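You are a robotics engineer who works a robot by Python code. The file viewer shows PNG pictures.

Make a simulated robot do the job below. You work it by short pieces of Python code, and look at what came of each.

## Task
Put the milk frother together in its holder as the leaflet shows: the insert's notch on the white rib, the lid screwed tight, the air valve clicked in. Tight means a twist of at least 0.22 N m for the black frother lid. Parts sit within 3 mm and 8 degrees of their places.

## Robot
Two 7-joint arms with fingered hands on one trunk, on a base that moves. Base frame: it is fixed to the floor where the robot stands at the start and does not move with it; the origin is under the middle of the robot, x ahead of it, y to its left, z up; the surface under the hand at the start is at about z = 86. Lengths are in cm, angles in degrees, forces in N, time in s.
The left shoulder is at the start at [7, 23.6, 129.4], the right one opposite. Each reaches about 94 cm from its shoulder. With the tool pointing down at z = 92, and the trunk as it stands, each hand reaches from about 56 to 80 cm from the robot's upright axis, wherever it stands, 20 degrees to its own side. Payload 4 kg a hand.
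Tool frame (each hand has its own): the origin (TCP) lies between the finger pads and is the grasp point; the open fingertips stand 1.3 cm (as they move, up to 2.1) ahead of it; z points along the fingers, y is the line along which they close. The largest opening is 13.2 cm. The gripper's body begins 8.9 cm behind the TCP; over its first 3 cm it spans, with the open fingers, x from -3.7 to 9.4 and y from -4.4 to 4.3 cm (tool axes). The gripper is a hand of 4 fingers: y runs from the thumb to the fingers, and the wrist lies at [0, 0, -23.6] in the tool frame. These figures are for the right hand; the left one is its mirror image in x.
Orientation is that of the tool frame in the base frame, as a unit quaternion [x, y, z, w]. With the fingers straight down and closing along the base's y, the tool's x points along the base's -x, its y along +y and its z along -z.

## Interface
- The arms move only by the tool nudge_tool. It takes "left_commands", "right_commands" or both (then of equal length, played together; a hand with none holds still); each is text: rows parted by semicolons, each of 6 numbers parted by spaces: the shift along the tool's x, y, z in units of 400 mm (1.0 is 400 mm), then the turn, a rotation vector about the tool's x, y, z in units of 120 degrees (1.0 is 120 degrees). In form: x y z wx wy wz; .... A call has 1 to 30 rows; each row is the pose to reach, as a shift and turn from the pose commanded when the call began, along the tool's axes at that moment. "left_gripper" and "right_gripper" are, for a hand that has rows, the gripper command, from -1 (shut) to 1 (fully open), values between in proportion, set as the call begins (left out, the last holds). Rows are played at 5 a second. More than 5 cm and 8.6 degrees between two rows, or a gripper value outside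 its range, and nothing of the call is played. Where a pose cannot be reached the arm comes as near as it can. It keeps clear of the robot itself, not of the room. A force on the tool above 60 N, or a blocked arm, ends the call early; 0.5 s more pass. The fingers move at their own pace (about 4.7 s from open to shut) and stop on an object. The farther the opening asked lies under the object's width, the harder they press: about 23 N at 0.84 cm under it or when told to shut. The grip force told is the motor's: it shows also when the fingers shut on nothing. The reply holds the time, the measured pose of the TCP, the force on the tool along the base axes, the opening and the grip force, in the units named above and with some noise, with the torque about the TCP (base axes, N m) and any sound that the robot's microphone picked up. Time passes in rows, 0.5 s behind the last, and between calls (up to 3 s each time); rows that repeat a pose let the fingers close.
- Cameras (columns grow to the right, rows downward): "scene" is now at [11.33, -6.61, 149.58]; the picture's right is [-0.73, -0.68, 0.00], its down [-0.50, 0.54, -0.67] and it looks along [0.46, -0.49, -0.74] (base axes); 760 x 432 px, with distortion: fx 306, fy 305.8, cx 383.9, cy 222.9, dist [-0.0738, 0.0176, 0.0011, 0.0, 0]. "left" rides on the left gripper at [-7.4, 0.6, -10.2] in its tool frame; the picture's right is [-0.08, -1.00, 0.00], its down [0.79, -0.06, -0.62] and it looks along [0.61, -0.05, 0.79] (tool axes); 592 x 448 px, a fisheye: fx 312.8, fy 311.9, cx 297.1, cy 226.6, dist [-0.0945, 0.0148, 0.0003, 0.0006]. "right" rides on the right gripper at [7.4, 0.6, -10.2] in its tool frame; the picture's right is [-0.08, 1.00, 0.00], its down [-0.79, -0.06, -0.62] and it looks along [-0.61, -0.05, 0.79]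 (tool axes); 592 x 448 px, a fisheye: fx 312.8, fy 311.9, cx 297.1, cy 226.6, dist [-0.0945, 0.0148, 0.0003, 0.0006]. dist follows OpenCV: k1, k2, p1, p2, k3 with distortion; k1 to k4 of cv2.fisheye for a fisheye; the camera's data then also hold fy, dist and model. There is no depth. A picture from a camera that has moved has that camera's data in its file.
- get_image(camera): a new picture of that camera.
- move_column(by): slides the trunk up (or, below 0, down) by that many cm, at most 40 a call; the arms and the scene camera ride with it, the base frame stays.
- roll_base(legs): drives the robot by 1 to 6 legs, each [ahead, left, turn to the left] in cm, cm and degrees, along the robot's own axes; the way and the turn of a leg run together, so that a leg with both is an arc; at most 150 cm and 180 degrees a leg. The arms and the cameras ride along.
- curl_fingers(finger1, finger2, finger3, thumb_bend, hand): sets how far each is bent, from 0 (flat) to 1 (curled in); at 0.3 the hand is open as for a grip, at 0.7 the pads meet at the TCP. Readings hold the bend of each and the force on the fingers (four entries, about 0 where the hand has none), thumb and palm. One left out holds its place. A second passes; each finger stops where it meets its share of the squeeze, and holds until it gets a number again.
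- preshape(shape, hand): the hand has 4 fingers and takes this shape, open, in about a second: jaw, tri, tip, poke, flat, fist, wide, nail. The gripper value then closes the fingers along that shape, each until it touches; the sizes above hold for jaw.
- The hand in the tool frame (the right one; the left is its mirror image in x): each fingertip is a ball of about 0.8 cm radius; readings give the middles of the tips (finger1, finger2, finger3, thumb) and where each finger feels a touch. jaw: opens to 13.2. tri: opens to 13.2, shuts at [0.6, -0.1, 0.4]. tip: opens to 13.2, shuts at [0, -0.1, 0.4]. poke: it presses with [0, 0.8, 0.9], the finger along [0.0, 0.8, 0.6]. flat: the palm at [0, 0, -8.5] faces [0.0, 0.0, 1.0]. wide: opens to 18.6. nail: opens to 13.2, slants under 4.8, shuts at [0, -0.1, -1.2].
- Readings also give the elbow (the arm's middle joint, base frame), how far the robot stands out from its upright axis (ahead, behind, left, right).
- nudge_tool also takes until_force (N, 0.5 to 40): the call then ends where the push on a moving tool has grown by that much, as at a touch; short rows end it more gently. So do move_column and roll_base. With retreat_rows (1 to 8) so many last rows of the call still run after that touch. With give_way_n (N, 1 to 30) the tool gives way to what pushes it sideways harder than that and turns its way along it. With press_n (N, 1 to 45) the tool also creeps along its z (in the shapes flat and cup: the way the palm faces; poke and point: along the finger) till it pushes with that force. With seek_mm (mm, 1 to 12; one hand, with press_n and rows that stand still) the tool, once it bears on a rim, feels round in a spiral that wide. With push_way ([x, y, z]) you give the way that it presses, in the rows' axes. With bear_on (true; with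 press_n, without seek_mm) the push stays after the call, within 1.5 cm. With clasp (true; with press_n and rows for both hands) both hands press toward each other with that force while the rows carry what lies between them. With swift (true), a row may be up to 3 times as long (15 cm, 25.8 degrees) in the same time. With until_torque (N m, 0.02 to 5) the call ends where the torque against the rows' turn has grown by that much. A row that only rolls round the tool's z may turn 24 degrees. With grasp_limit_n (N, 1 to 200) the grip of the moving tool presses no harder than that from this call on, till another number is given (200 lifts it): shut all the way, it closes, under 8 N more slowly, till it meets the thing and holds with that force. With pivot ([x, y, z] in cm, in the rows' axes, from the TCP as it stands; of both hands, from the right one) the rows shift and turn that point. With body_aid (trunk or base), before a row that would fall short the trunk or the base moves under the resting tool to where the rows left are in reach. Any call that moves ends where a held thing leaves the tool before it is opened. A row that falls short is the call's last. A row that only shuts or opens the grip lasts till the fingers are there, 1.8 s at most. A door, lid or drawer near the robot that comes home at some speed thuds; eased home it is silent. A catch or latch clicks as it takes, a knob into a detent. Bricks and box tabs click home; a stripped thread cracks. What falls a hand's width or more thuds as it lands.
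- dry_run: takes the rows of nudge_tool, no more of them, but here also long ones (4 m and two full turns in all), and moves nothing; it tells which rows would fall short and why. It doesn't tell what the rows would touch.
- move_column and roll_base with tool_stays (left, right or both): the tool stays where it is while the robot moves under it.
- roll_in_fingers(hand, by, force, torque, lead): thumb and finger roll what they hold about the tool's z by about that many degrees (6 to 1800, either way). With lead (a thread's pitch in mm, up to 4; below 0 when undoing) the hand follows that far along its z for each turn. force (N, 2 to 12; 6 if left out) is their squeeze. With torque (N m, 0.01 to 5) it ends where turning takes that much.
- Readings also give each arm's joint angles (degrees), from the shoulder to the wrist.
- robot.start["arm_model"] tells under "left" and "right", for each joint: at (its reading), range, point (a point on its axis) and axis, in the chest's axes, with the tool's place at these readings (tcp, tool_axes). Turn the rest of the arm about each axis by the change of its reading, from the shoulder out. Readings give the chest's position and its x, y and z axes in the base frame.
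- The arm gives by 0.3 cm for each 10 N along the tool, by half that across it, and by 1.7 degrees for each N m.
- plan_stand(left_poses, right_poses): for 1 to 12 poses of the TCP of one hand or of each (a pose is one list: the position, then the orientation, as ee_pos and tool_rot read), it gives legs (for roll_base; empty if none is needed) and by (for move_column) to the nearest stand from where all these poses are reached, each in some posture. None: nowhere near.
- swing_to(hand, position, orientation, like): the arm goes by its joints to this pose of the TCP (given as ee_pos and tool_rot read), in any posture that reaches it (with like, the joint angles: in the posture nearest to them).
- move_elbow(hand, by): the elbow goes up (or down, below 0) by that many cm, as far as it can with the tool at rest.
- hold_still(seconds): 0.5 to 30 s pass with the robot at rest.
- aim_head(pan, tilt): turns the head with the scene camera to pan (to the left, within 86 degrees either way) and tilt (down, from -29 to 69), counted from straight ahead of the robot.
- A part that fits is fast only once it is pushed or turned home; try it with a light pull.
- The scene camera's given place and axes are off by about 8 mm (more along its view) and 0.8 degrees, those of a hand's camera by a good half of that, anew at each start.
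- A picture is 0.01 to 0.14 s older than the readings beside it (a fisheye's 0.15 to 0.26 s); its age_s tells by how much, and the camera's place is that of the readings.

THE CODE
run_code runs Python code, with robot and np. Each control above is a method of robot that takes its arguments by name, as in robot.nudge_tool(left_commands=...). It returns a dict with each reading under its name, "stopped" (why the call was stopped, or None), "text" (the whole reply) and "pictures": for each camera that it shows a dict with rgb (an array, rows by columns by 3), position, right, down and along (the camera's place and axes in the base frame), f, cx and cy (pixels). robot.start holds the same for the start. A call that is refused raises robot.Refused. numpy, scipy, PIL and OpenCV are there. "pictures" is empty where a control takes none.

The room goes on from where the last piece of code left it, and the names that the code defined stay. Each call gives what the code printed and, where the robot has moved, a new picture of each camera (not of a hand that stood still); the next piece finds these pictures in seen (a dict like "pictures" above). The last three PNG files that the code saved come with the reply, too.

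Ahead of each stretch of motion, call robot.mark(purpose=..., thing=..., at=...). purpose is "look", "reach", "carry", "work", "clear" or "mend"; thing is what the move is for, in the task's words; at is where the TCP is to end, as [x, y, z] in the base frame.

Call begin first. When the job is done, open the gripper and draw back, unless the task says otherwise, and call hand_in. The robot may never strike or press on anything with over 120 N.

Request:
begin()

```text
The code runs in /workdir/runs/start0.
t: 0.0
left_ee_pos: [48.07, -6.92, 119.27]
left_tool_rot: [0.0, 1.0, 0.001, -0.001]
left_ft_force: [0.8, -0.3, -0.5]
left_ft_torque: [0.0, 0.0, -0.03]
left_width: 13.17
left_grasp_force: 0.2
left_shape: jaw
left_bend: [0.3, 0.3, 0.3, 0.3]
left_finger forces: [0.0, 0.1, 0.0, 0.0, 0.1, 0.0]
left_fingertips: [[-2.39, 7.51, 0.46], [0.02, 7.45, 0.5], [2.35, 7.38, 0.53], [-0.01, -7.65, 0.41]]
left_joint angles: [140.9, -3.8, -119.1, 89.5, -56.8, 50.9, -84.6]
left_elbow: [30.06, 18.51, 155.32]
right_ee_pos: [44.46, -48.96, 119.3]
right_tool_rot: [-0.001, 1.0, 0.001, 0.0]
right_ft_force: [-1.2, -0.1, 0.3]
right_ft_torque: [0.0, -0.01, -0.01]
right_width: 13.2
right_grasp_force: 0.1
right_shape: jaw
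right_bend: [0.3, 0.3, 0.3, 0.3]
right_finger forces: [0.1, 0.0, 0.1, 0.0, 0.0, 0.1]
right_fingertips: [[2.26, 7.42, 0.56], [0.03, 7.41, 0.47], [-2.33, 7.35, 0.54], [0.04, -7.45, 0.4]]
right_joint angles: [-10.3, 133.7, 8.2, 100.9, -74.3, 40.7, 24.2]
right_elbow: [14.46, -48.49, 152.73]
trunk travel left (down, up): [-77.3, 16.7]
robot x, y, heading: [0.18, -0.23, 0.1]
stands out: [58.1, 28.8, 29.8, 57.6]
chest position: [0.45, -0.2, 129.25]
chest axes: [[1.0, 0.0, -0.0029], [0.0, 1.0, 0.0019], [0.0029, -0.0019, 1.0]]
head pan, tilt: [-47.0, 47.4]
at 0 s; pictures: scene, right, left
```

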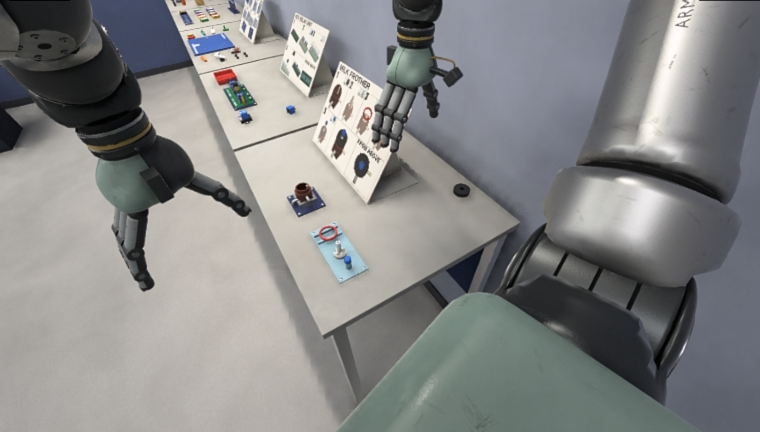

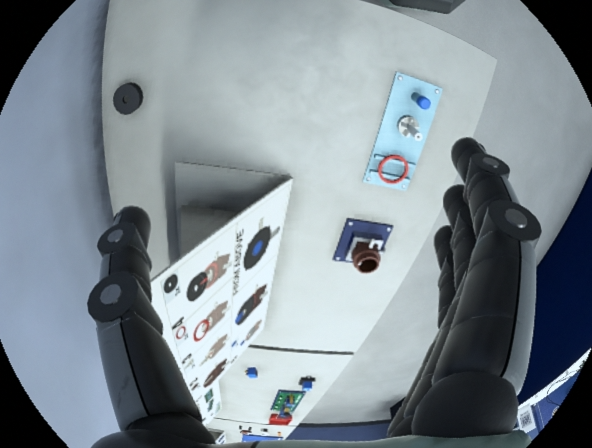

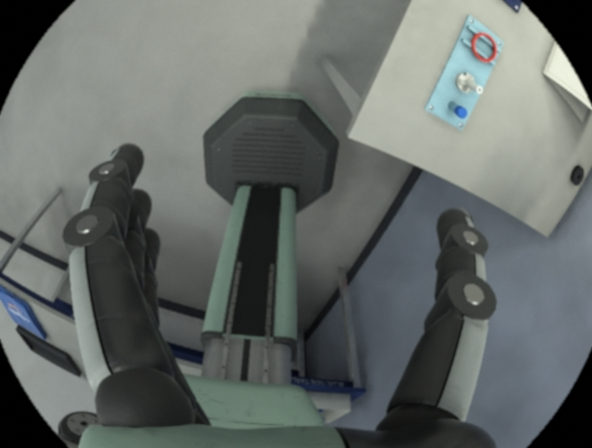

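```python
from PIL import Image
import cv2, os
print(robot.start.keys())
for k,v in robot.start['pictures'].items():
    print(k,{a:(b if a!='rgb' else b.shape) for a,b in v.items()})
print(robot.start['arm_model'])
def crop(p,box,s,name):
    im=Image.fromarray(p['rgb']).crop(box)
    im=im.resize((int(im.width*s),int(im.height*s)),Image.BICUBIC); im.save(name)
P=robot.start['pictures']
crop(P['scene'],(280,50,480,300),5,'a.png')
crop(P['right'],(140,150,310,430),4,'b.png')
crop(P['right'],(310,50,470,290),5,'c.png')
print(os.listdir('.'))
```

```text
dict_keys(['stopped', 'text', 't', 'left_ee_pos', 'left_tool_rot', 'left_ft_force', 'left_ft_torque', 'left_width', 'left_grasp_force', 'left_shape', 'left_bend', 'left_finger forces', 'left_fingertips', 'left_joint angles', 'left_elbow', 'right_ee_pos', 'right_tool_rot', 'right_ft_force', 'right_ft_torque', 'right_width', 'right_grasp_force', 'right_shape', 'right_bend', 'right_finger forces', 'right_fingertips', 'right_joint angles', 'right_elbow', 'trunk travel left (down, up)', 'robot x, y, heading', 'stands out', 'chest position', 'chest axes', 'head pan, tilt', 'pictures', 'arm_model'])
scene {'position': array([ 11.33,  -6.61, 149.58]), 'right': array([-0.7309, -0.6824,  0.0008]), 'down': array([-0.5045,  0.5395, -0.6741]), 'along': array([ 0.4596, -0.4932, -0.7386]), 'f': 306.0, 'cx': 383.9, 'cy': 222.9, 'fy': 305.8, 'dist': array([-0.0738,  0.0176,  0.0011,  0.    ,  0.    ]), 'model': 'radial', 'age_s': 0.042, 'rgb': (432, 760, 3)}
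right {'position': array([ 37.11, -48.33, 129.58]), 'right': array([7.70e-02, 9.97e-01, 8.00e-04]), 'down': array([ 0.7854, -0.0612,  0.6159]), 'along': array([ 0.6141, -0.0468, -0.7878]), 'f': 312.8, 'cx': 297.1, 'cy': 226.6, 'fy': 311.9, 'dist': array([-0.0945,  0.0148,  0.0003,  0.0006]), 'model': 'fisheye', 'age_s': 0.214, 'rgb': (448, 592, 3)}
left {'position': array([ 55.5 ,  -6.35, 129.36]), 'right': array([ 0.0768, -0.997 , -0.0015]), 'down': array([-0.7848, -0.0613,  0.6168]), 'along': array([-0.615 , -0.0461, -0.7872]), 'f': 312.8, 'cx': 297.1, 'cy': 226.6, 'fy': 311.9, 'dist': array([-0.0945,  0.0148,  0.0003,  0.0006]), 'model': 'fisheye', 'age_s': 0.219, 'rgb': (448, 592, 3)}
{'left': {'at': [140.9, -3.77, -119.06, 89.51, -56.75, 50.9, -84.64], 'range': [[-66.0, 170.0], [-23.0, 147.0], [-147.0, 147.0], [2.0, 144.0], [-84.0, 84.0], [-115.0, 115.0], [-172.0, 172.0]], 'point': [[6.62, 16.48, 0.02], [6.62, 23.8, 0.0], [13.15, 23.13, 8.09], [29.47, 18.83, 25.87], [41.16, -5.82, 18.75], [47.24, -6.4, 13.83], [47.27, -6.42, 8.33]], 'axis': [[0.0, -1.0, 0.0019], [-0.7778, 0.0012, 0.6285], [-0.6271, 0.0642, -0.7763], [0.7, 0.4836, -0.5255], [-0.6242, 0.0568, -0.7792], [0.0935, 0.9956, -0.0024], [-0.0049, 0.0028, 1.0]], 'slides': [False, False, False, False, False, False, False], 'tcp': [47.36, -6.47, -9.8], 'tool_axes': [[-1.0, 0.0002, -0.0049], [0.0002, 1.0, -0.0028], [0.0049, -0.0028, -1.0]]}, 'right': {'at': [-10.33, 133.72, 8.22, 100.89, -74.34, 40.7, 24.18], 'range': [[-66.0, 170.0], [-23.0, 147.0], [-147.0, 147.0], [2.0, 144.0], [-84.0, 84.0], [-115.0, 115.0], [-172.0, 172.0]], 'point': [[6.62, -15.97, 0.08], [6.62, -23.3, 0.09], [7.89, -30.82, 7.2], [13.97, -48.05, 23.54], [41.59, -43.68, 19.99], [43.72, -48.36, 14.06], [43.75, -48.38, 8.56]], 'axis': [[0.0, -1.0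, 0.0019], [-0.9843, 0.0003, 0.1763], [0.1219, -0.7214, 0.6817], [-0.0147, 0.6854, 0.728], [0.3072, -0.6898, 0.6556], [0.9123, 0.4096, 0.0036], [0.0052, -0.0028, -1.0]], 'slides': [False, False, False, False, False, False, False], 'tcp': [43.84, -48.43, -9.57], 'tool_axes': [[-1.0, 0.0, -0.0052], [0.0, 1.0, -0.0028], [0.0052, -0.0028, -1.0]]}}
['now.json', '.link', '.new', 'a.png', '.mark', 'c.png', '.shown', 'printed.txt', 'pics', 'b.png']
at 0 s; pictures: a.png, b.png, c.png
```

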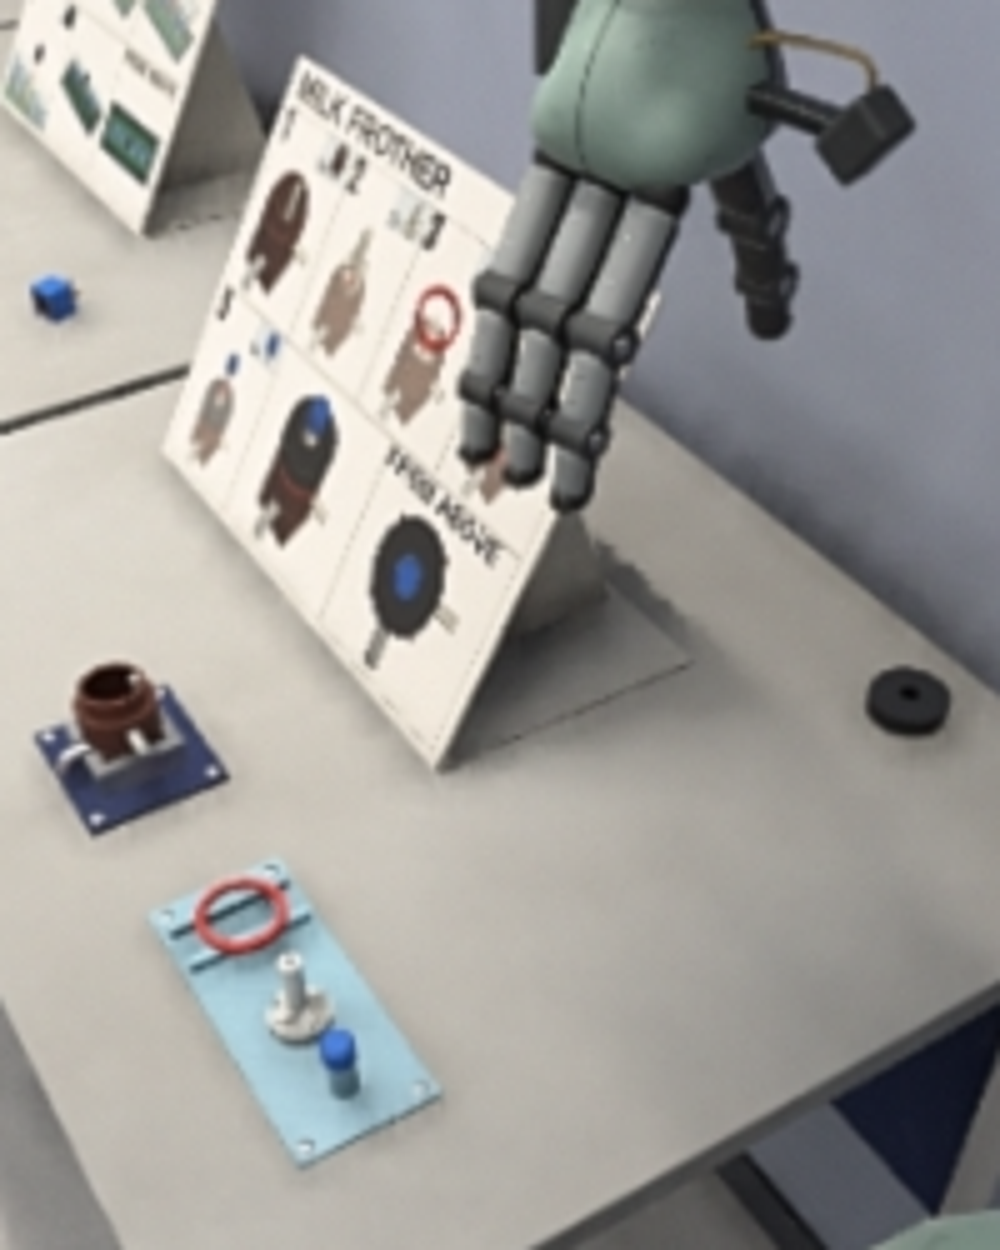

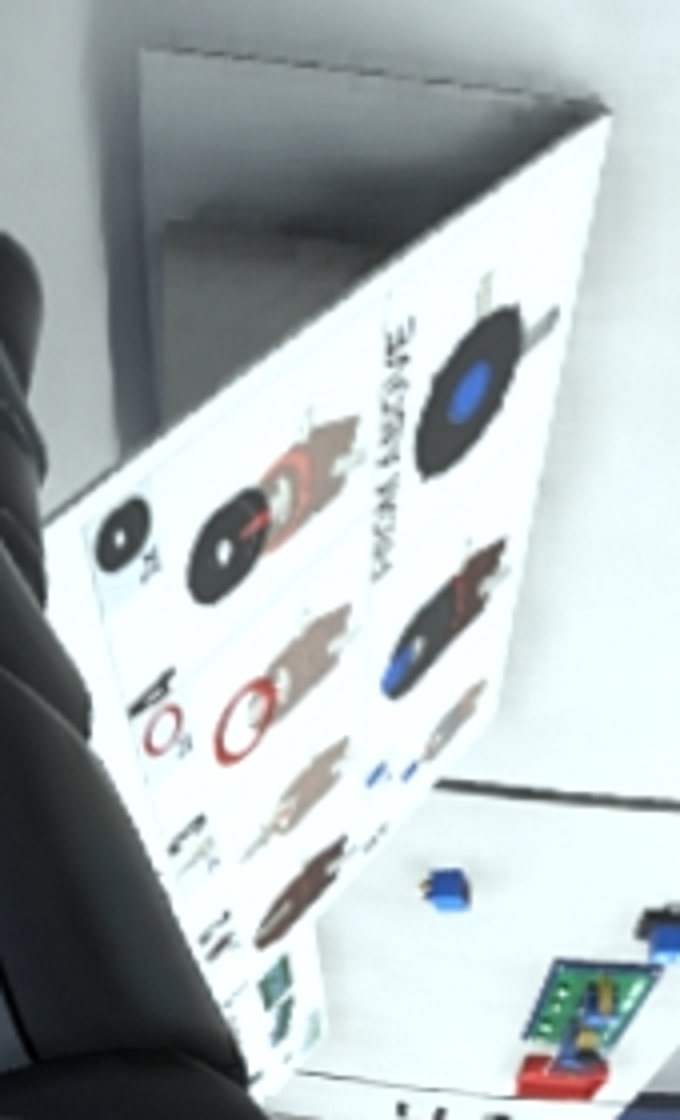

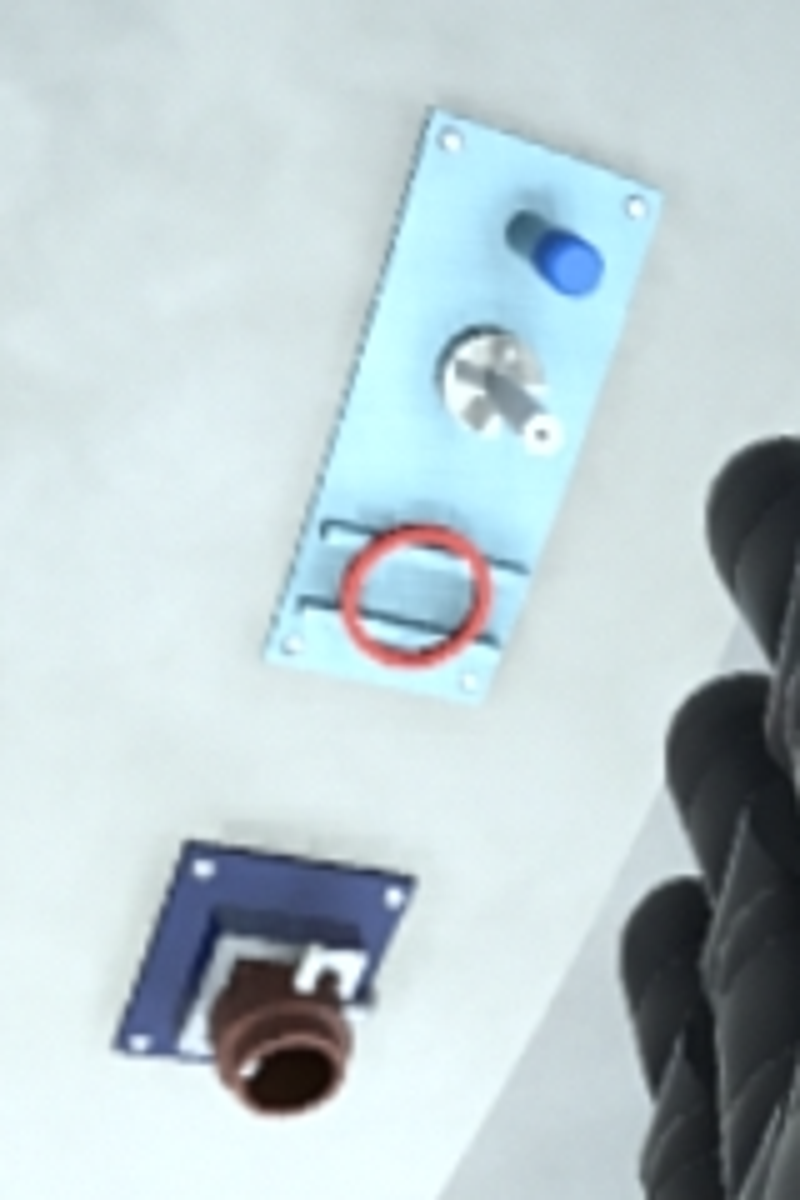

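```python
from scipy.spatial.transform import Rotation as Rot
def Kof(p): return np.array([[p['f'],0,p['cx']],[0,p['fy'],p['cy']],[0,0,1.]])
def Rof(p):
    R=np.array([p['right'],p['down'],p['along']],float).T
    u,s,vt=np.linalg.svd(R); return u@vt
def ray(p,uv):
    uv=np.array(uv,float).reshape(-1,1,2)
    if p['model']=='fisheye': n=cv2.fisheye.undistortPoints(uv,Kof(p),np.array(p['dist'],float))
    else: n=cv2.undistortPointsIter(uv,Kof(p),np.array(p['dist'],float),None,None,(3,50,1e-9))
    n=n.reshape(-1,2); d=np.c_[n,np.ones(len(n))]@Rof(p).T
    return d/np.linalg.norm(d,axis=1,keepdims=True)
def onz(p,uv,z):
    d=ray(p,uv); o=np.array(p['position']); r=o+d*((z-o[2])/d[:,2])[:,None]
    return r[0] if len(r)==1 else r
def proj(p,X):
    X=np.array(X,float).reshape(-1,3); c=(X-np.array(p['position']))@Rof(p)
    if p['model']=='fisheye':
        r=np.hypot(c[:,0],c[:,1]); th=np.arctan2(r,c[:,2]); k=p['dist']
        td=th*(1+k[0]*th**2+k[1]*th**4+k[2]*th**6+k[3]*th**8); s=td/np.maximum(r,1e-12)
        return np.c_[p['f']*c[:,0]*s+p['cx'],p['fy']*c[:,1]*s+p['cy']]
    u,_=cv2.projectPoints(c.reshape(-1,1,3),np.zeros(3),np.zeros(3),Kof(p),np.array(p['dist'],float))
    return u.reshape(-1,2)
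def tri(obs):
    A=np.zeros((3,3));b=np.zeros(3)
    for p,uv in obs:
        d=ray(p,uv)[0];M=np.eye(3)-np.outer(d,d);A+=M;b+=M@np.array(p['position'])
    X=np.linalg.solve(A,b)
    return X,[np.round(proj(p,X)[0]-np.array(uv),1) for p,uv in obs]
def rect(p,O,ex,ey,w,h,s):
    # image of the plane O+u*ex+v*ey ; s px per cm
    u,v=np.meshgrid((np.arange(int(w*s))+.5)/s,(np.arange(int(h*s))+.5)/s)
    X=np.array(O)+u[...,None]*np.array(ex)+v[...,None]*np.array(ey)
    m=proj(p,X.reshape(-1,3)).reshape(u.shape+(2,)).astype(np.float32)
    return cv2.remap(p['rgb'],m[...,0],m[...,1],cv2.INTER_CUBIC)
np.set_printoptions(precision=2,suppress=True)
S,Rr,L=P['scene'],P['right'],P['left']
sa=lambda x,y:(280+x/5-.5,50+y/5-.5)
rc=lambda x,y:(310+x/5-.5,50+y/5-.5)
rb=lambda x,y:(140+x/4-.5,150+y/4-.5)
for n,a,b in [('valve top',sa(338,1042),rc(577,268)),('insert top',sa(290,961),rc(541,434)),('ring',sa(242,915),rc(417,596)),('body top',sa(113,684),rc(286,1075)),
 ('tray screw a',sa(421,1088),rc(452,140)),('tray screw b',sa(305,1146),rc(636,207)),('tray c',sa(272,868),rc(292,643)),('tray d',sa(168,915),rc(470,682)),
 ('holder a',sa(212,772),rc(204,867)),('holder b',sa(96,819),rc(394,896)),('holder c',sa(161,692),rc(139,1043)),
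 ('lid',sa(909,693),(125.5,99)),('leaflet corner',sa(441,770),rb(610,112))]:
    print(n,*tri([(S,a),(Rr,b)]))
print('table',onz(S,[(323,337),(520,224),(234,151),(404,130)],86))
crop(L,(400,0,592,240),5,'a.png')
im=rect(S,[90,0,86],[0,-1,0],[-1,0,0],100,100,10)
Image.fromarray(im).save('b.png')
```

```text
valve top [ 47.22 -31.83  90.48] [array([-1.4, -0.8]), array([-1.1, -2.5])]
insert top [ 51.88 -33.06  91.6 ] [array([-1.3, -0.9]), array([-1. , -2.6])]
ring [ 58.96 -35.2   87.67] [array([-1.3, -1.1]), array([-0.9, -2.8])]
body top [ 74.49 -39.37  92.42] [array([-1.1, -1.6]), array([-0.4, -3.2])]
tray screw a [ 44.42 -34.36  86.64] [array([-1.3, -0.6]), array([-1.1, -2.1])]
tray screw b [ 46.11 -28.24  86.63] [array([-1.3, -0.7]), array([-0.9, -2.1])]
tray c [ 61.05 -39.    86.77] [array([-1.2, -1. ]), array([-0.8, -2.6])]
tray d [ 62.57 -32.82  86.91] [array([-1.4, -1.3]), array([-0.8, -3.1])]
holder a [ 69.71 -41.7   86.77] [array([-1.3, -1.3]), array([-0.7, -3. ])]
holder b [ 71.54 -34.61  86.82] [array([-1.2, -1.4]), array([-0.5, -2.8])]
holder c [ 77.44 -43.94  87.19] [array([-1.2, -1.6]), array([-0.4, -3.3])]
lid [ 42.93 -75.92  86.63] [array([-0.2,  0. ]), array([-0.3, -0.2])]
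leaflet corner [ 60.07 -51.08  86.62] [array([-1.7, -1.3]), array([-1.4, -3.8])]
table [[ 37.99 -16.34  86.  ]
 [ 22.32 -75.23  86.  ]
 [115.72 -37.62  86.  ]
 [ 78.93 -90.68  86.  ]]
at 0 s; pictures: a.png, b.png
```

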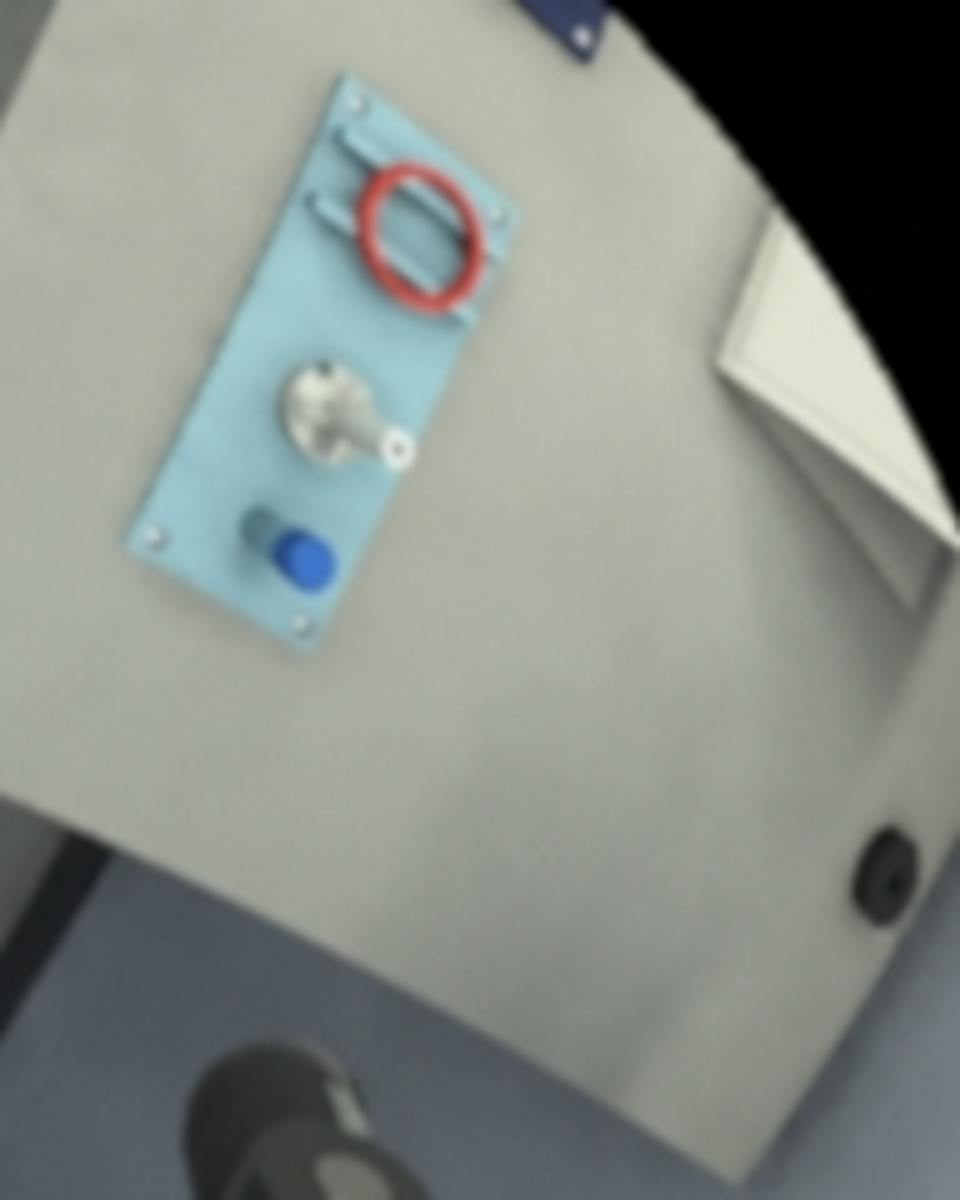

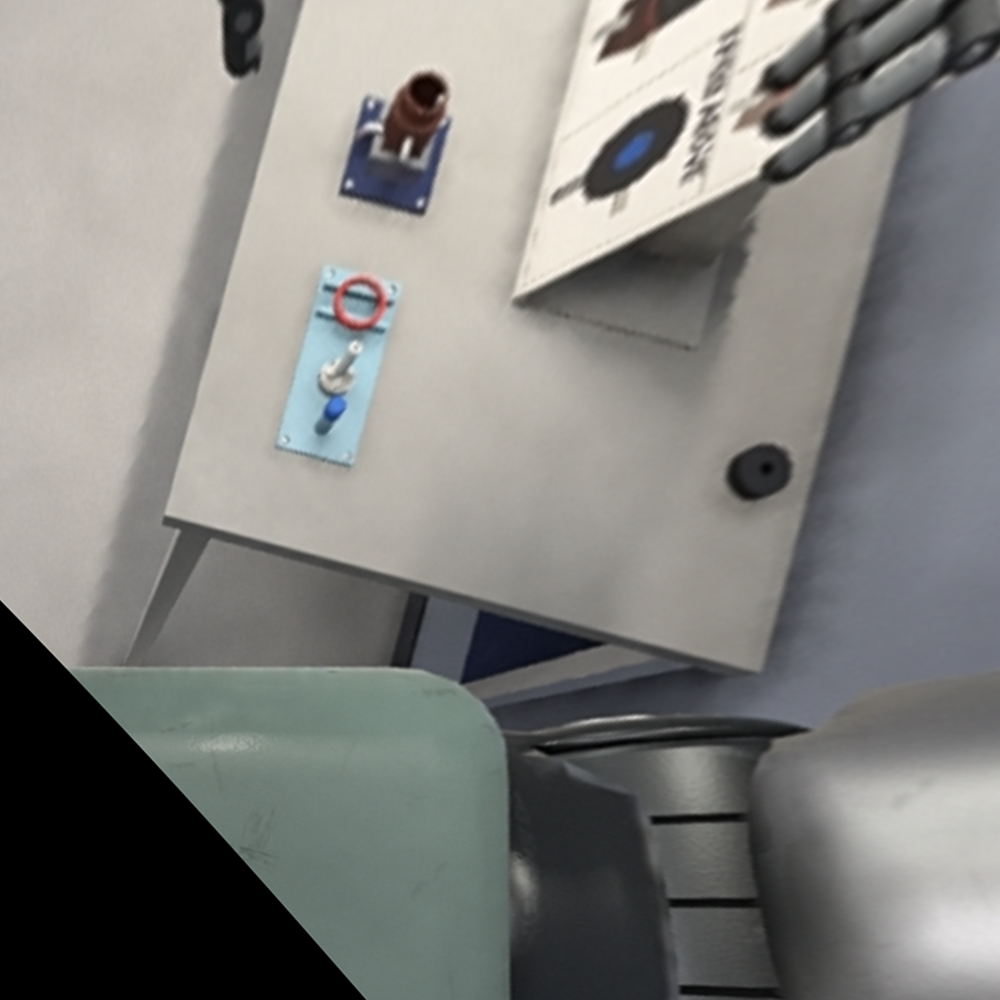

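```python
def snap(cam,n=6):
    ps=[robot.get_image(camera=cam) for _ in range(n)]
    ps=[q['pictures'][cam] for q in ps]
    p=dict(ps[-1]); p['rgbf']=np.mean([q['rgb'].astype(float) for q in ps],0); p['rgb']=p['rgbf'].round().astype(np.uint8)
    for k in ['position','right','down','along']: p[k]=np.mean([q[k] for q in ps],0)
    p['pstd']=np.std([q['position'] for q in ps],0)
    return p
r=robot.get_image(camera='scene'); print(r.keys(), r['text'])
S0,R0,L0=snap('scene'),snap('right'),snap('left')
print(S0['pstd'],R0['pstd'],S0['position'],R0['position'])
BR=onz(S0,sa(441,770),86.1); BL=onz(S0,sa(160,455),86.1)
print(BR,BL,np.linalg.norm(BR-BL))
ex=(BR-BL)/np.linalg.norm(BR-BL)
d=ray(S0,sa(301,57))[0]; o=S0['position']; t=(BL-o)@ex/(d@ex); TL=o+t*d; print(TL,np.linalg.norm(TL-BL))
ey=(BL-TL)/np.linalg.norm(BL-TL)
Image.fromarray(rect(S0,TL-ex-ey,ex,ey,42,30,30)).save('a.png')
Image.fromarray(rect(R0,TL-ex-ey+np.array([0,.3,.3]),ex,ey,42,30,30)).save('b.png')
print('wall base',onz(L0,[(414,168),(356,256)],0))
print('base',onz(L0,[(243,97),(298,99),(338,142),(331,188),(204,135),(206,180)],25))
print('leg',onz(L0,[(324,58)],0))
```

```text
dict_keys(['stopped', 'text', 'taken', 'pictures']) taken
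[0. 0. 0.] [0. 0. 0.] [ 11.33  -6.61 149.58] [ 37.11 -48.33 129.58]
[ 59.71 -51.43  86.1 ] [ 99.55 -61.14  86.1 ] 41.010709268472056
[ 96.03 -75.57 112.02] 29.873011456197784
wall base [[ -4.6  -68.28   0.  ]
 [-64.53 -49.6    0.  ]]
base [[ 28.96  10.37  25.  ]
 [ 29.07  -8.53  25.  ]
 [ 13.93 -24.21  25.  ]
 [ -5.86 -24.19  25.  ]
 [ 14.07  24.95  25.  ]
 [ -5.4   25.31  25.  ]]
leg [ 42.5  -18.14   0.  ]
at 0 s; pictures: a.png, b.png
```

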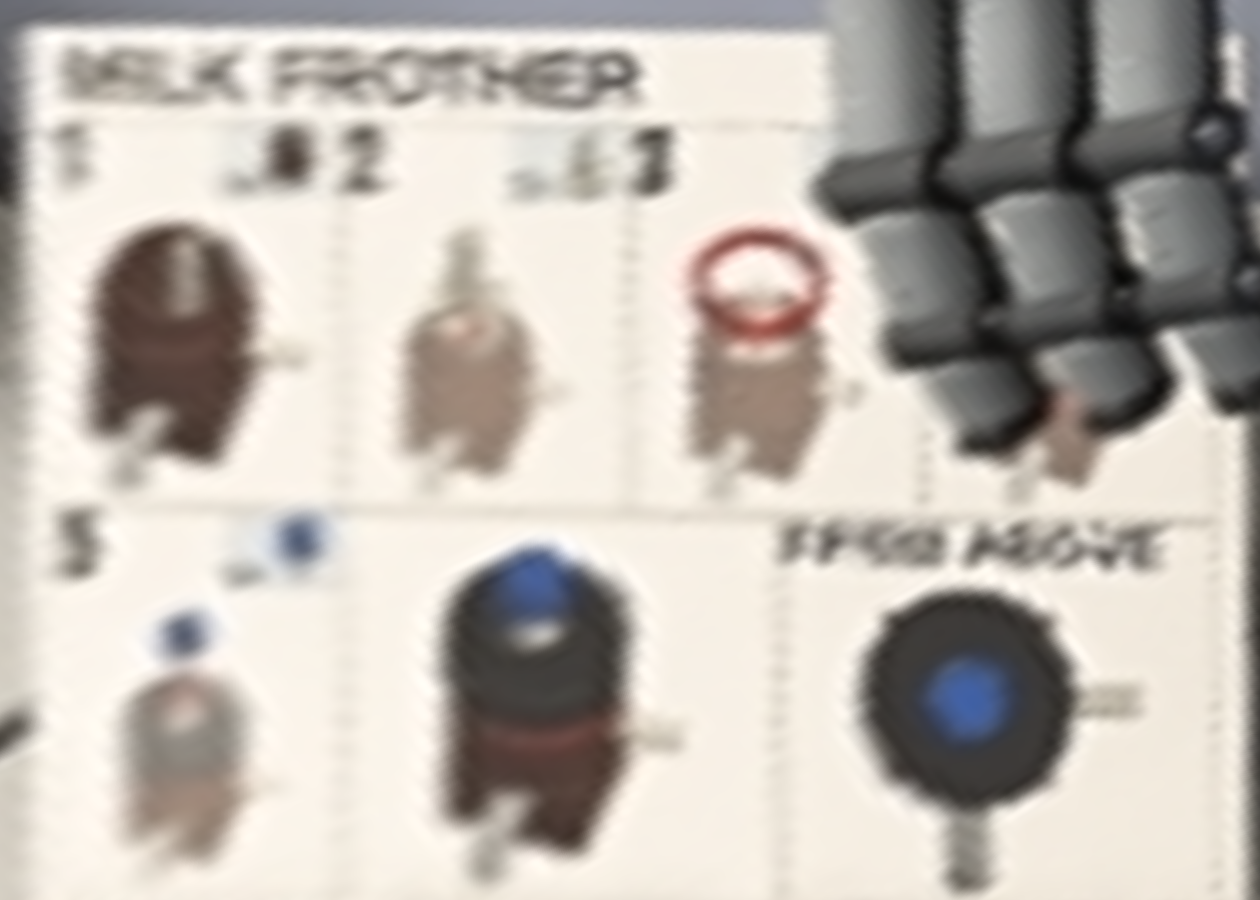

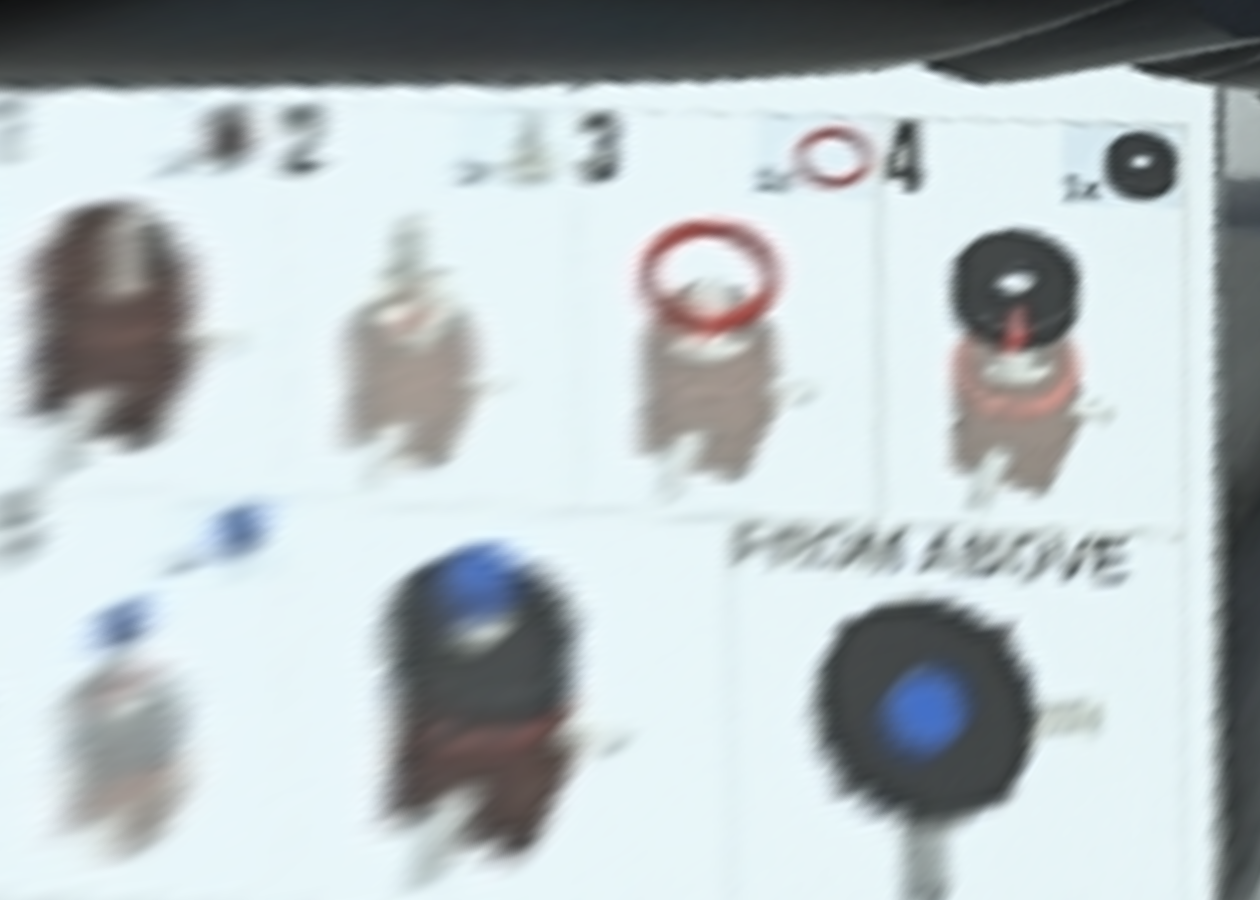

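```python
from scipy.optimize import least_squares
AM=robot.start['arm_model']['right']
def fk(q,AM=AM,pts=False):
    R=np.eye(3);t=np.zeros(3);PP=[]
    for i in range(7):
        a=np.array(AM['axis'][i]);a=a/np.linalg.norm(a);p=np.array(AM['point'][i])
        PP.append(R@p+t)
        Ri=Rot.from_rotvec(a*np.radians(q[i]-AM['at'][i])).as_matrix()
        t=R@(p-Ri@p)+t;R=R@Ri
    T=R@np.array(AM['tcp'])+t; A=R@np.array(AM['tool_axes']).T
    return (T,A,PP) if pts else (T,A)
def down(yaw):
    c,s=np.cos(np.radians(yaw)),np.sin(np.radians(yaw))
    x=np.array([c,s,0]);z=np.array([0,0,-1.]);return np.array([x,np.cross(z,x),z]).T
rng=np.array(AM['range'])
def ik(p,A,q0,w=.002):
    def f(q):
        T,B=fk(q); m=(q-rng.mean(1))/(np.ptp(rng,axis=1)/2)
        return np.r_[T-p,30*Rot.from_matrix(B@A.T).as_rotvec(),w*(q-q0)*.1,.05*m**5]
    s=least_squares(f,np.clip(q0,rng[:,0]+.1,rng[:,1]-.1),bounds=(rng[:,0],rng[:,1]))
    return s.x,np.linalg.norm(s.fun[:6])
def ikb(p,A,st,q0):
    Rz=Rot.from_euler('z',st[2],degrees=True).as_matrix(); c=np.array([st[0],st[1],129.25+st[3]])
    return ik(Rz.T@(np.array(p)-c),Rz.T@A,q0)
q0=np.array(AM['at'])
lc=lambda x,y:(400+x/5-.5,y/5-.5)
print('notch',onz(L0,lc(324,369),87.4)-onz(L0,lc(330,414),87.4),'rib',onz(R0,rc(248,1069),92.4)-onz(R0,rc(286,1075),92.4))
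tg={'valve':([47.2,-31.8,90],180),'insert':([51.9,-33,91],220),'ring':([59,-35.2,88],165),'body':([74.5,-39.4,92],165),'bodyhi':([74.5,-39.4,103],165),'lid':([43,-75,87.5],75)}
for st in [(0,0,0,0),(8,-3,0,0),(6,-6,15,0),(8,-8,15,0),(8,-8,15,8),(8,-8,25,8)]:
    print(st)
    for n,(p,y) in tg.items():
        q,e=ikb(p,down(y),st,q0); print('  ',n,np.round(q),round(e,2))
Q=lambda A:list(Rot.from_matrix(A).as_quat())
print(robot.plan_stand(right_poses=[list(p)+Q(down(y)) for p,y in tg.values()])['text'])
```

```text
notch [1.4  0.53 0.  ] rib [-0.44 -1.37  0.  ]
(0, 0, 0, 0)
   valve [-60. 138.  28. 111. -46.   8.  59.] 0.0
   insert [-62. 140.  31. 101. -47.  14.  15.] 0.0
   ring [-66. 147.  24.  87. -36.  22.  68.] 1.88
   body [-66. 147.  26.  70. -35.  30.  60.] 9.57
   bodyhi [-66. 147.  41.  60. -58.  32.  46.] 7.13
   lid [-66. 124. -10.  58. -14.  44. 129.] 0.96
(8, -3, 0, 0)
   valve [-57. 135.  27. 127. -46.  -2.  68.] 0.0
   insert [-57. 136.  29. 119. -47.   4.  24.] 0.0
   ring [-65. 141.  30. 101. -43.  11.  72.] 0.0
   body [-66. 147.  29.  76. -41.  28.  62.] 4.45
   bodyhi [-66. 147.  46.  65. -68.  30.  46.] 1.89
   lid [-43. 106.  -3.  71. -48.  25. 102.] 0.0
(6, -6, 15, 0)
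   valve [-44. 121.  11. 133. -48.  -7.  71.] 0.0
   insert [-43. 122.  12. 126. -48.   0.  27.] 0.0
   ring [-53. 128.  14. 110. -41.   7.  76.] 0.0
   body [-64. 139.  18.  73. -41.  33.  65.] 0.0
   bodyhi [-53. 137.  23.  74. -58.  36.  55.] 0.0
   lid [ 17. 108. -74.  80. -35.  26. 109.] 0.0
(8, -8, 15, 0)
   valve [-47. 123.  13. 137. -47. -10.  76.] 0.0
   insert [-45. 124.  14. 130. -48.  -3.  31.] 0.0
   ring [-53. 128.  15. 114. -41.   4.  79.] 0.0
   body [-62. 137.  20.  80. -43.  28.  67.] 0.0
   bodyhi [-50. 135.  24.  81. -59.  32.  59.] 0.0
   lid [ 20. 112. -79.  88. -33.  22. 111.] 0.0
(8, -8, 15, 8)
   valve [-64. 132.  12. 129. -31. -16.  74.] 0.0
   insert [-61. 131.  12. 123. -33.  -9.  30.] 0.0
   ring [-66. 144.   3. 107. -17.   3.  87.] 0.0
   body [-66. 147.   2.  82. -15.  26.  83.] 2.06
   bodyhi [-58. 136.  22.  81. -48.  29.  64.] 0.0
   lid [ -0. 102. -71.  80. -20.  21. 117.] 0.0
(8, -8, 25, 8)
   valve [ -7.  86. -29. 132. -63. -26.  61.] 0.0
   insert [-46. 107.   1. 127. -45. -15.  23.] 0.0
   ring [-58. 119.   3. 112. -31.  -4.  76.] 0.0
   body [-64. 129.   5.  83. -28.  23.  72.] 0.0
   bodyhi [-44. 123.   8.  88. -49.  24.  63.] 0.0
   lid [   6.  103. -100.   79.    4.   25.  129.] 0.0
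legs: [[7.5, -7.5, 0.0], [0.0, 0.0, 15.0]]
by: 0.0
at 0 s; pictures: scene
```

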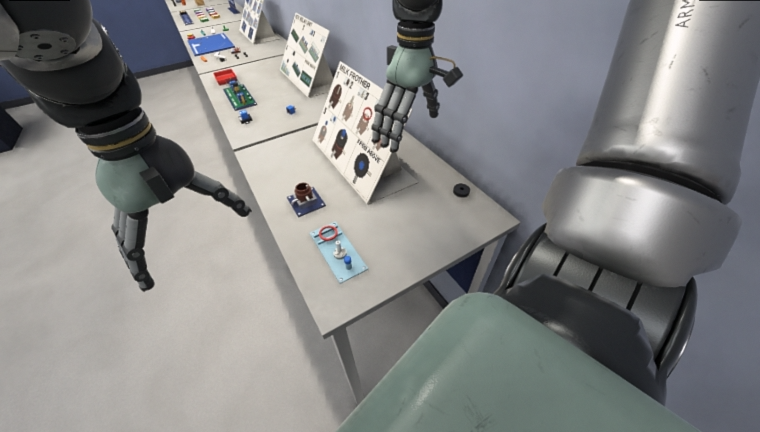

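```python
tg['valvehi']=([47.2,-31.8,100],180); tg['lidhi']=([43,-70,100],75)
for st in [(2,-6,25,0),(4,-7,20,0),(1,-7,30,0)]:
    print(st)
    for n,(p,y) in tg.items():
        q,e=ikb(p,down(y),st,q0); print('  ',n,np.round(q),round(e,2))
crop(L0,(440,55,495,125),14,'a.png')
crop(R0,(385,85,440,150),14,'b.png')
crop(R0,(330,210,400,280),14,'c.png')
```

```text
(2, -6, 25, 0)
   valve [-17. 108. -16. 131. -54.  -7.  64.] 0.0
   insert [-21. 111. -10. 123. -52.   0.  21.] 0.0
   ring [-41. 114.   3. 107. -46.   7.  69.] 0.0
   body [-59. 131.   6.  71. -36.  36.  65.] 0.0
   bodyhi [-46. 130.   9.  71. -56.  39.  54.] 0.0
   lid [ 32. 110. -98.  74. -30.  31. 111.] 0.0
   valvehi [  4. 119. -21. 138. -58.   9.  69.] 0.0
   lidhi [ 38. 127. -81.  90. -53.  28. 105.] 0.0
(4, -7, 20, 0)
   valve [-37. 114.   5. 133. -51.  -7.  70.] 0.0
   insert [-37. 117.   6. 125. -50.  -0.  26.] 0.0
   ring [-49. 123.   9. 109. -42.   7.  75.] 0.0
   body [-62. 136.  13.  73. -39.  34.  66.] 0.0
   bodyhi [-50. 134.  17.  74. -57.  37.  56.] 0.0
   lid [ 24. 110. -86.  80. -32.  27. 111.] 0.0
   valvehi [-11. 119.  -2. 139. -59.   8.  74.] 0.0
   lidhi [ 34. 125. -74.  96. -54.  25. 108.] 0.0
(1, -7, 30, 0)
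   valve [ -3. 111. -33. 132. -50.  -6.  64.] 0.0
   insert [ -8. 112. -26. 124. -50.   0.  21.] 0.0
   ring [-27. 106.  -7. 107. -52.   5.  66.] 0.0
   body [-55. 126.   2.  72. -37.  35.  64.] 0.0
   bodyhi [-40. 126.   2.  72. -56.  38.  53.] 0.0
   lid [  45.  114. -110.   73.  -31.   31.  109.] 0.0
   valvehi [ 15. 120. -33. 138. -58.   8.  68.] 0.0
   lidhi [ 44. 130. -88.  90. -53.  28. 105.] 0.0
at 0 s; pictures: a.png, b.png, c.png
```

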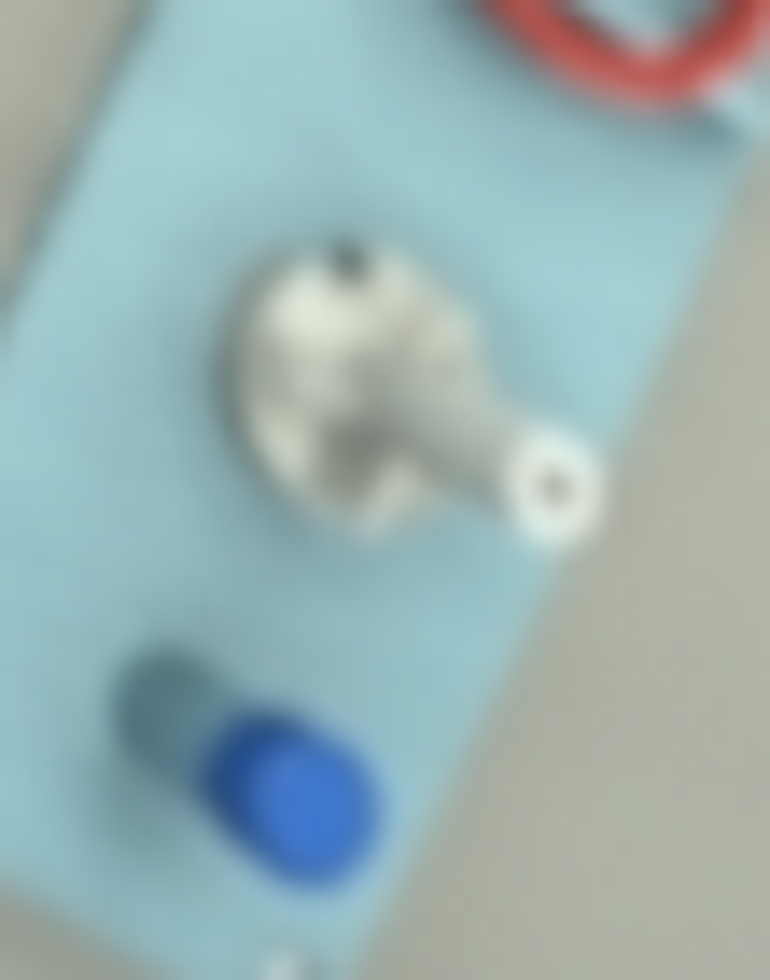

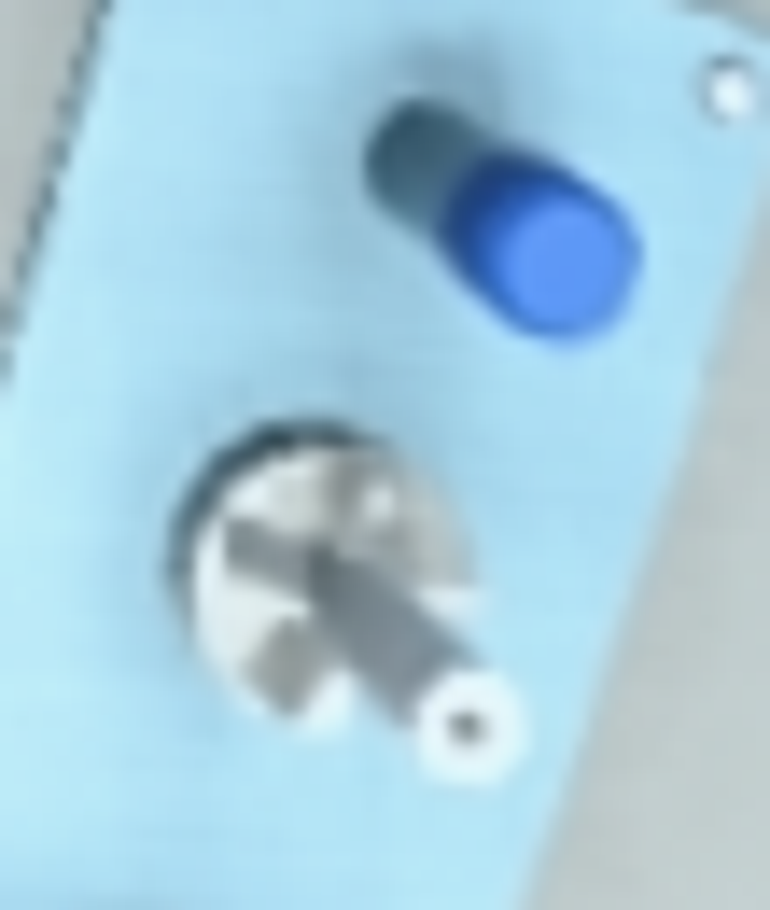

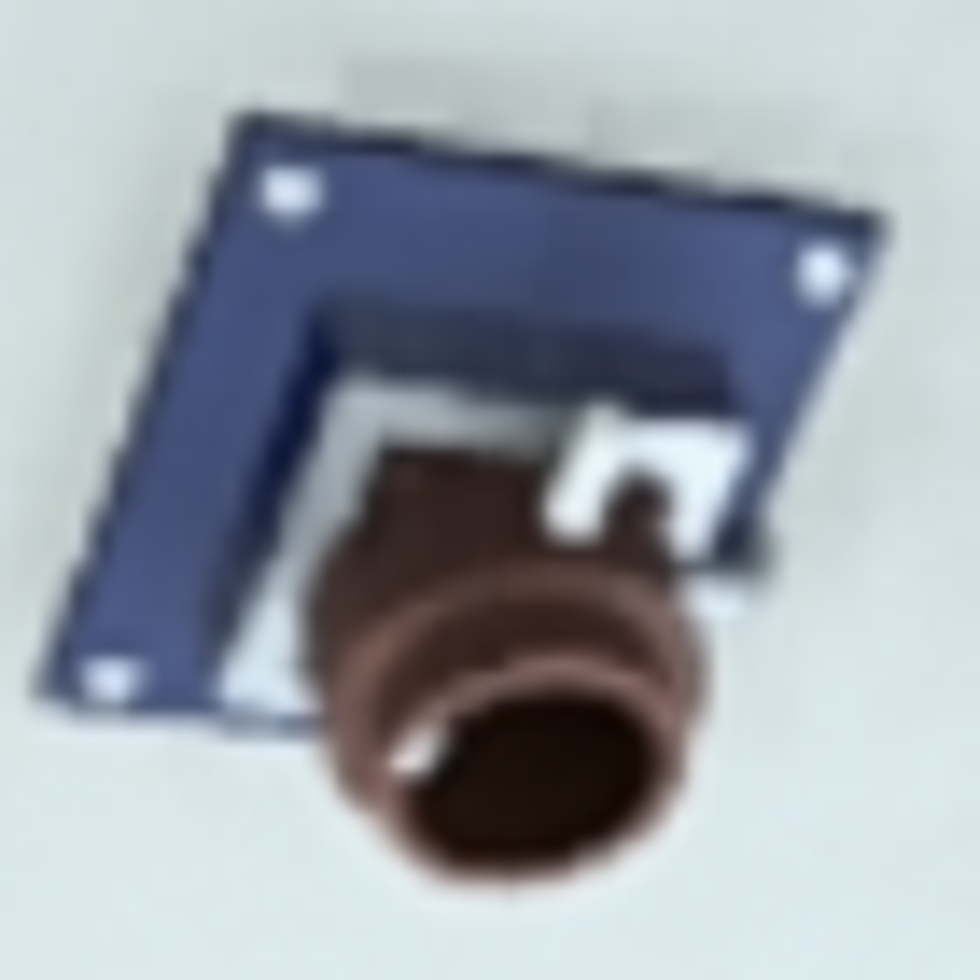

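```python
LOG=[]
def show(r,keys=('right_ee_pos','right_tool_rot','right_ft_force','right_ft_torque','right_width','right_grasp_force','right_finger forces','right_fingertips','right_joint angles')):
    global last
    last=r; LOG.append(r)
    print('t',r.get('t'),'stopped',r['stopped'])
    for k in keys: print('  ',k,r.get(k))
    extra=[k for k in r if k not in robot.start]
    for k in extra: print('  *',k,r[k])
robot.mark(purpose='reach',thing='insert',at=[51.9,-33.0,91.3])
r=robot.roll_base(legs=[[0.4,-6.6,27]])
show(r); print(r['text'])
R1=snap('right'); S1=snap('scene')
print(R1['position'])
VIEWS=[(R0,robot.start),(R1,r)]
crop(R1,(100,0,400,330),3.5,'a.png')
```

```text
t 1.6 stopped None
   right_ee_pos [64.1, -29.41, 119.12]
   right_tool_rot [-0.236, 0.972, 0.001, -0.001]
   right_ft_force [-0.1, -0.6, 1.0]
   right_ft_torque [-0.04, 0.04, -0.02]
   right_width 13.2
   right_grasp_force 0.0
   right_finger forces [0.1, 0.0, 0.0, 0.0, 0.0, 0.1]
   right_fingertips [[2.26, 7.42, 0.56], [0.03, 7.41, 0.47], [-2.33, 7.35, 0.54], [0.04, -7.45, 0.4]]
   right_joint angles [-10.4, 133.8, 8.3, 100.9, -74.4, 40.8, 24.2]
t: 1.6
left_ee_pos: [47.92, 9.5, 119.22]
left_tool_rot: [-0.235, 0.972, 0.0, -0.002]
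left_ft_force: [0.3, -0.2, 0.0]
left_ft_torque: [0.01, 0.04, -0.02]
left_width: 13.17
left_grasp_force: 0.1
left_shape: jaw
left_bend: [0.3, 0.3, 0.3, 0.3]
left_finger forces: [0.0, 0.0, 0.0, 0.0, 0.1, 0.1]
left_fingertips: [[-2.39, 7.51, 0.46], [0.02, 7.45, 0.5], [2.35, 7.38, 0.53], [-0.01, -7.65, 0.41]]
left_joint angles: [140.9, -3.7, -119.0, 89.6, -56.8, 51.0, -84.7]
left_elbow: [20.22, 24.09, 155.0]
right_ee_pos: [64.1, -29.41, 119.12]
right_tool_rot: [-0.236, 0.972, 0.001, -0.001]
right_ft_force: [-0.1, -0.6, 1.0]
right_ft_torque: [-0.04, 0.04, -0.02]
right_width: 13.2
right_grasp_force: 0.0
right_shape: jaw
right_bend: [0.3, 0.3, 0.3, 0.3]
right_finger forces: [0.1, 0.0, 0.0, 0.0, 0.0, 0.1]
right_fingertips: [[2.26, 7.42, 0.56], [0.03, 7.41, 0.47], [-2.33, 7.35, 0.54], [0.04, -7.45, 0.4]]
right_joint angles: [-10.4, 133.8, 8.3, 100.9, -74.4, 40.8, 24.2]
right_elbow: [36.71, -42.96, 152.61]
trunk travel left (down, up): [-77.3, 16.7]
robot x, y, heading: [2.27, -6.38, 27.3]
stands out: [58.2, 28.8, 29.7, 57.6]
chest position: [2.49, -6.42, 129.36]
chest axes: [[0.889, 0.458, -0.0038], [-0.458, 0.889, 0.0024], [0.0045, -0.0003, 1.0]]
head pan, tilt: [-47.0, 47.4]
[ 57.14 -32.17 129.5 ]
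at 2 s; pictures: scene, right, left, a.png
```

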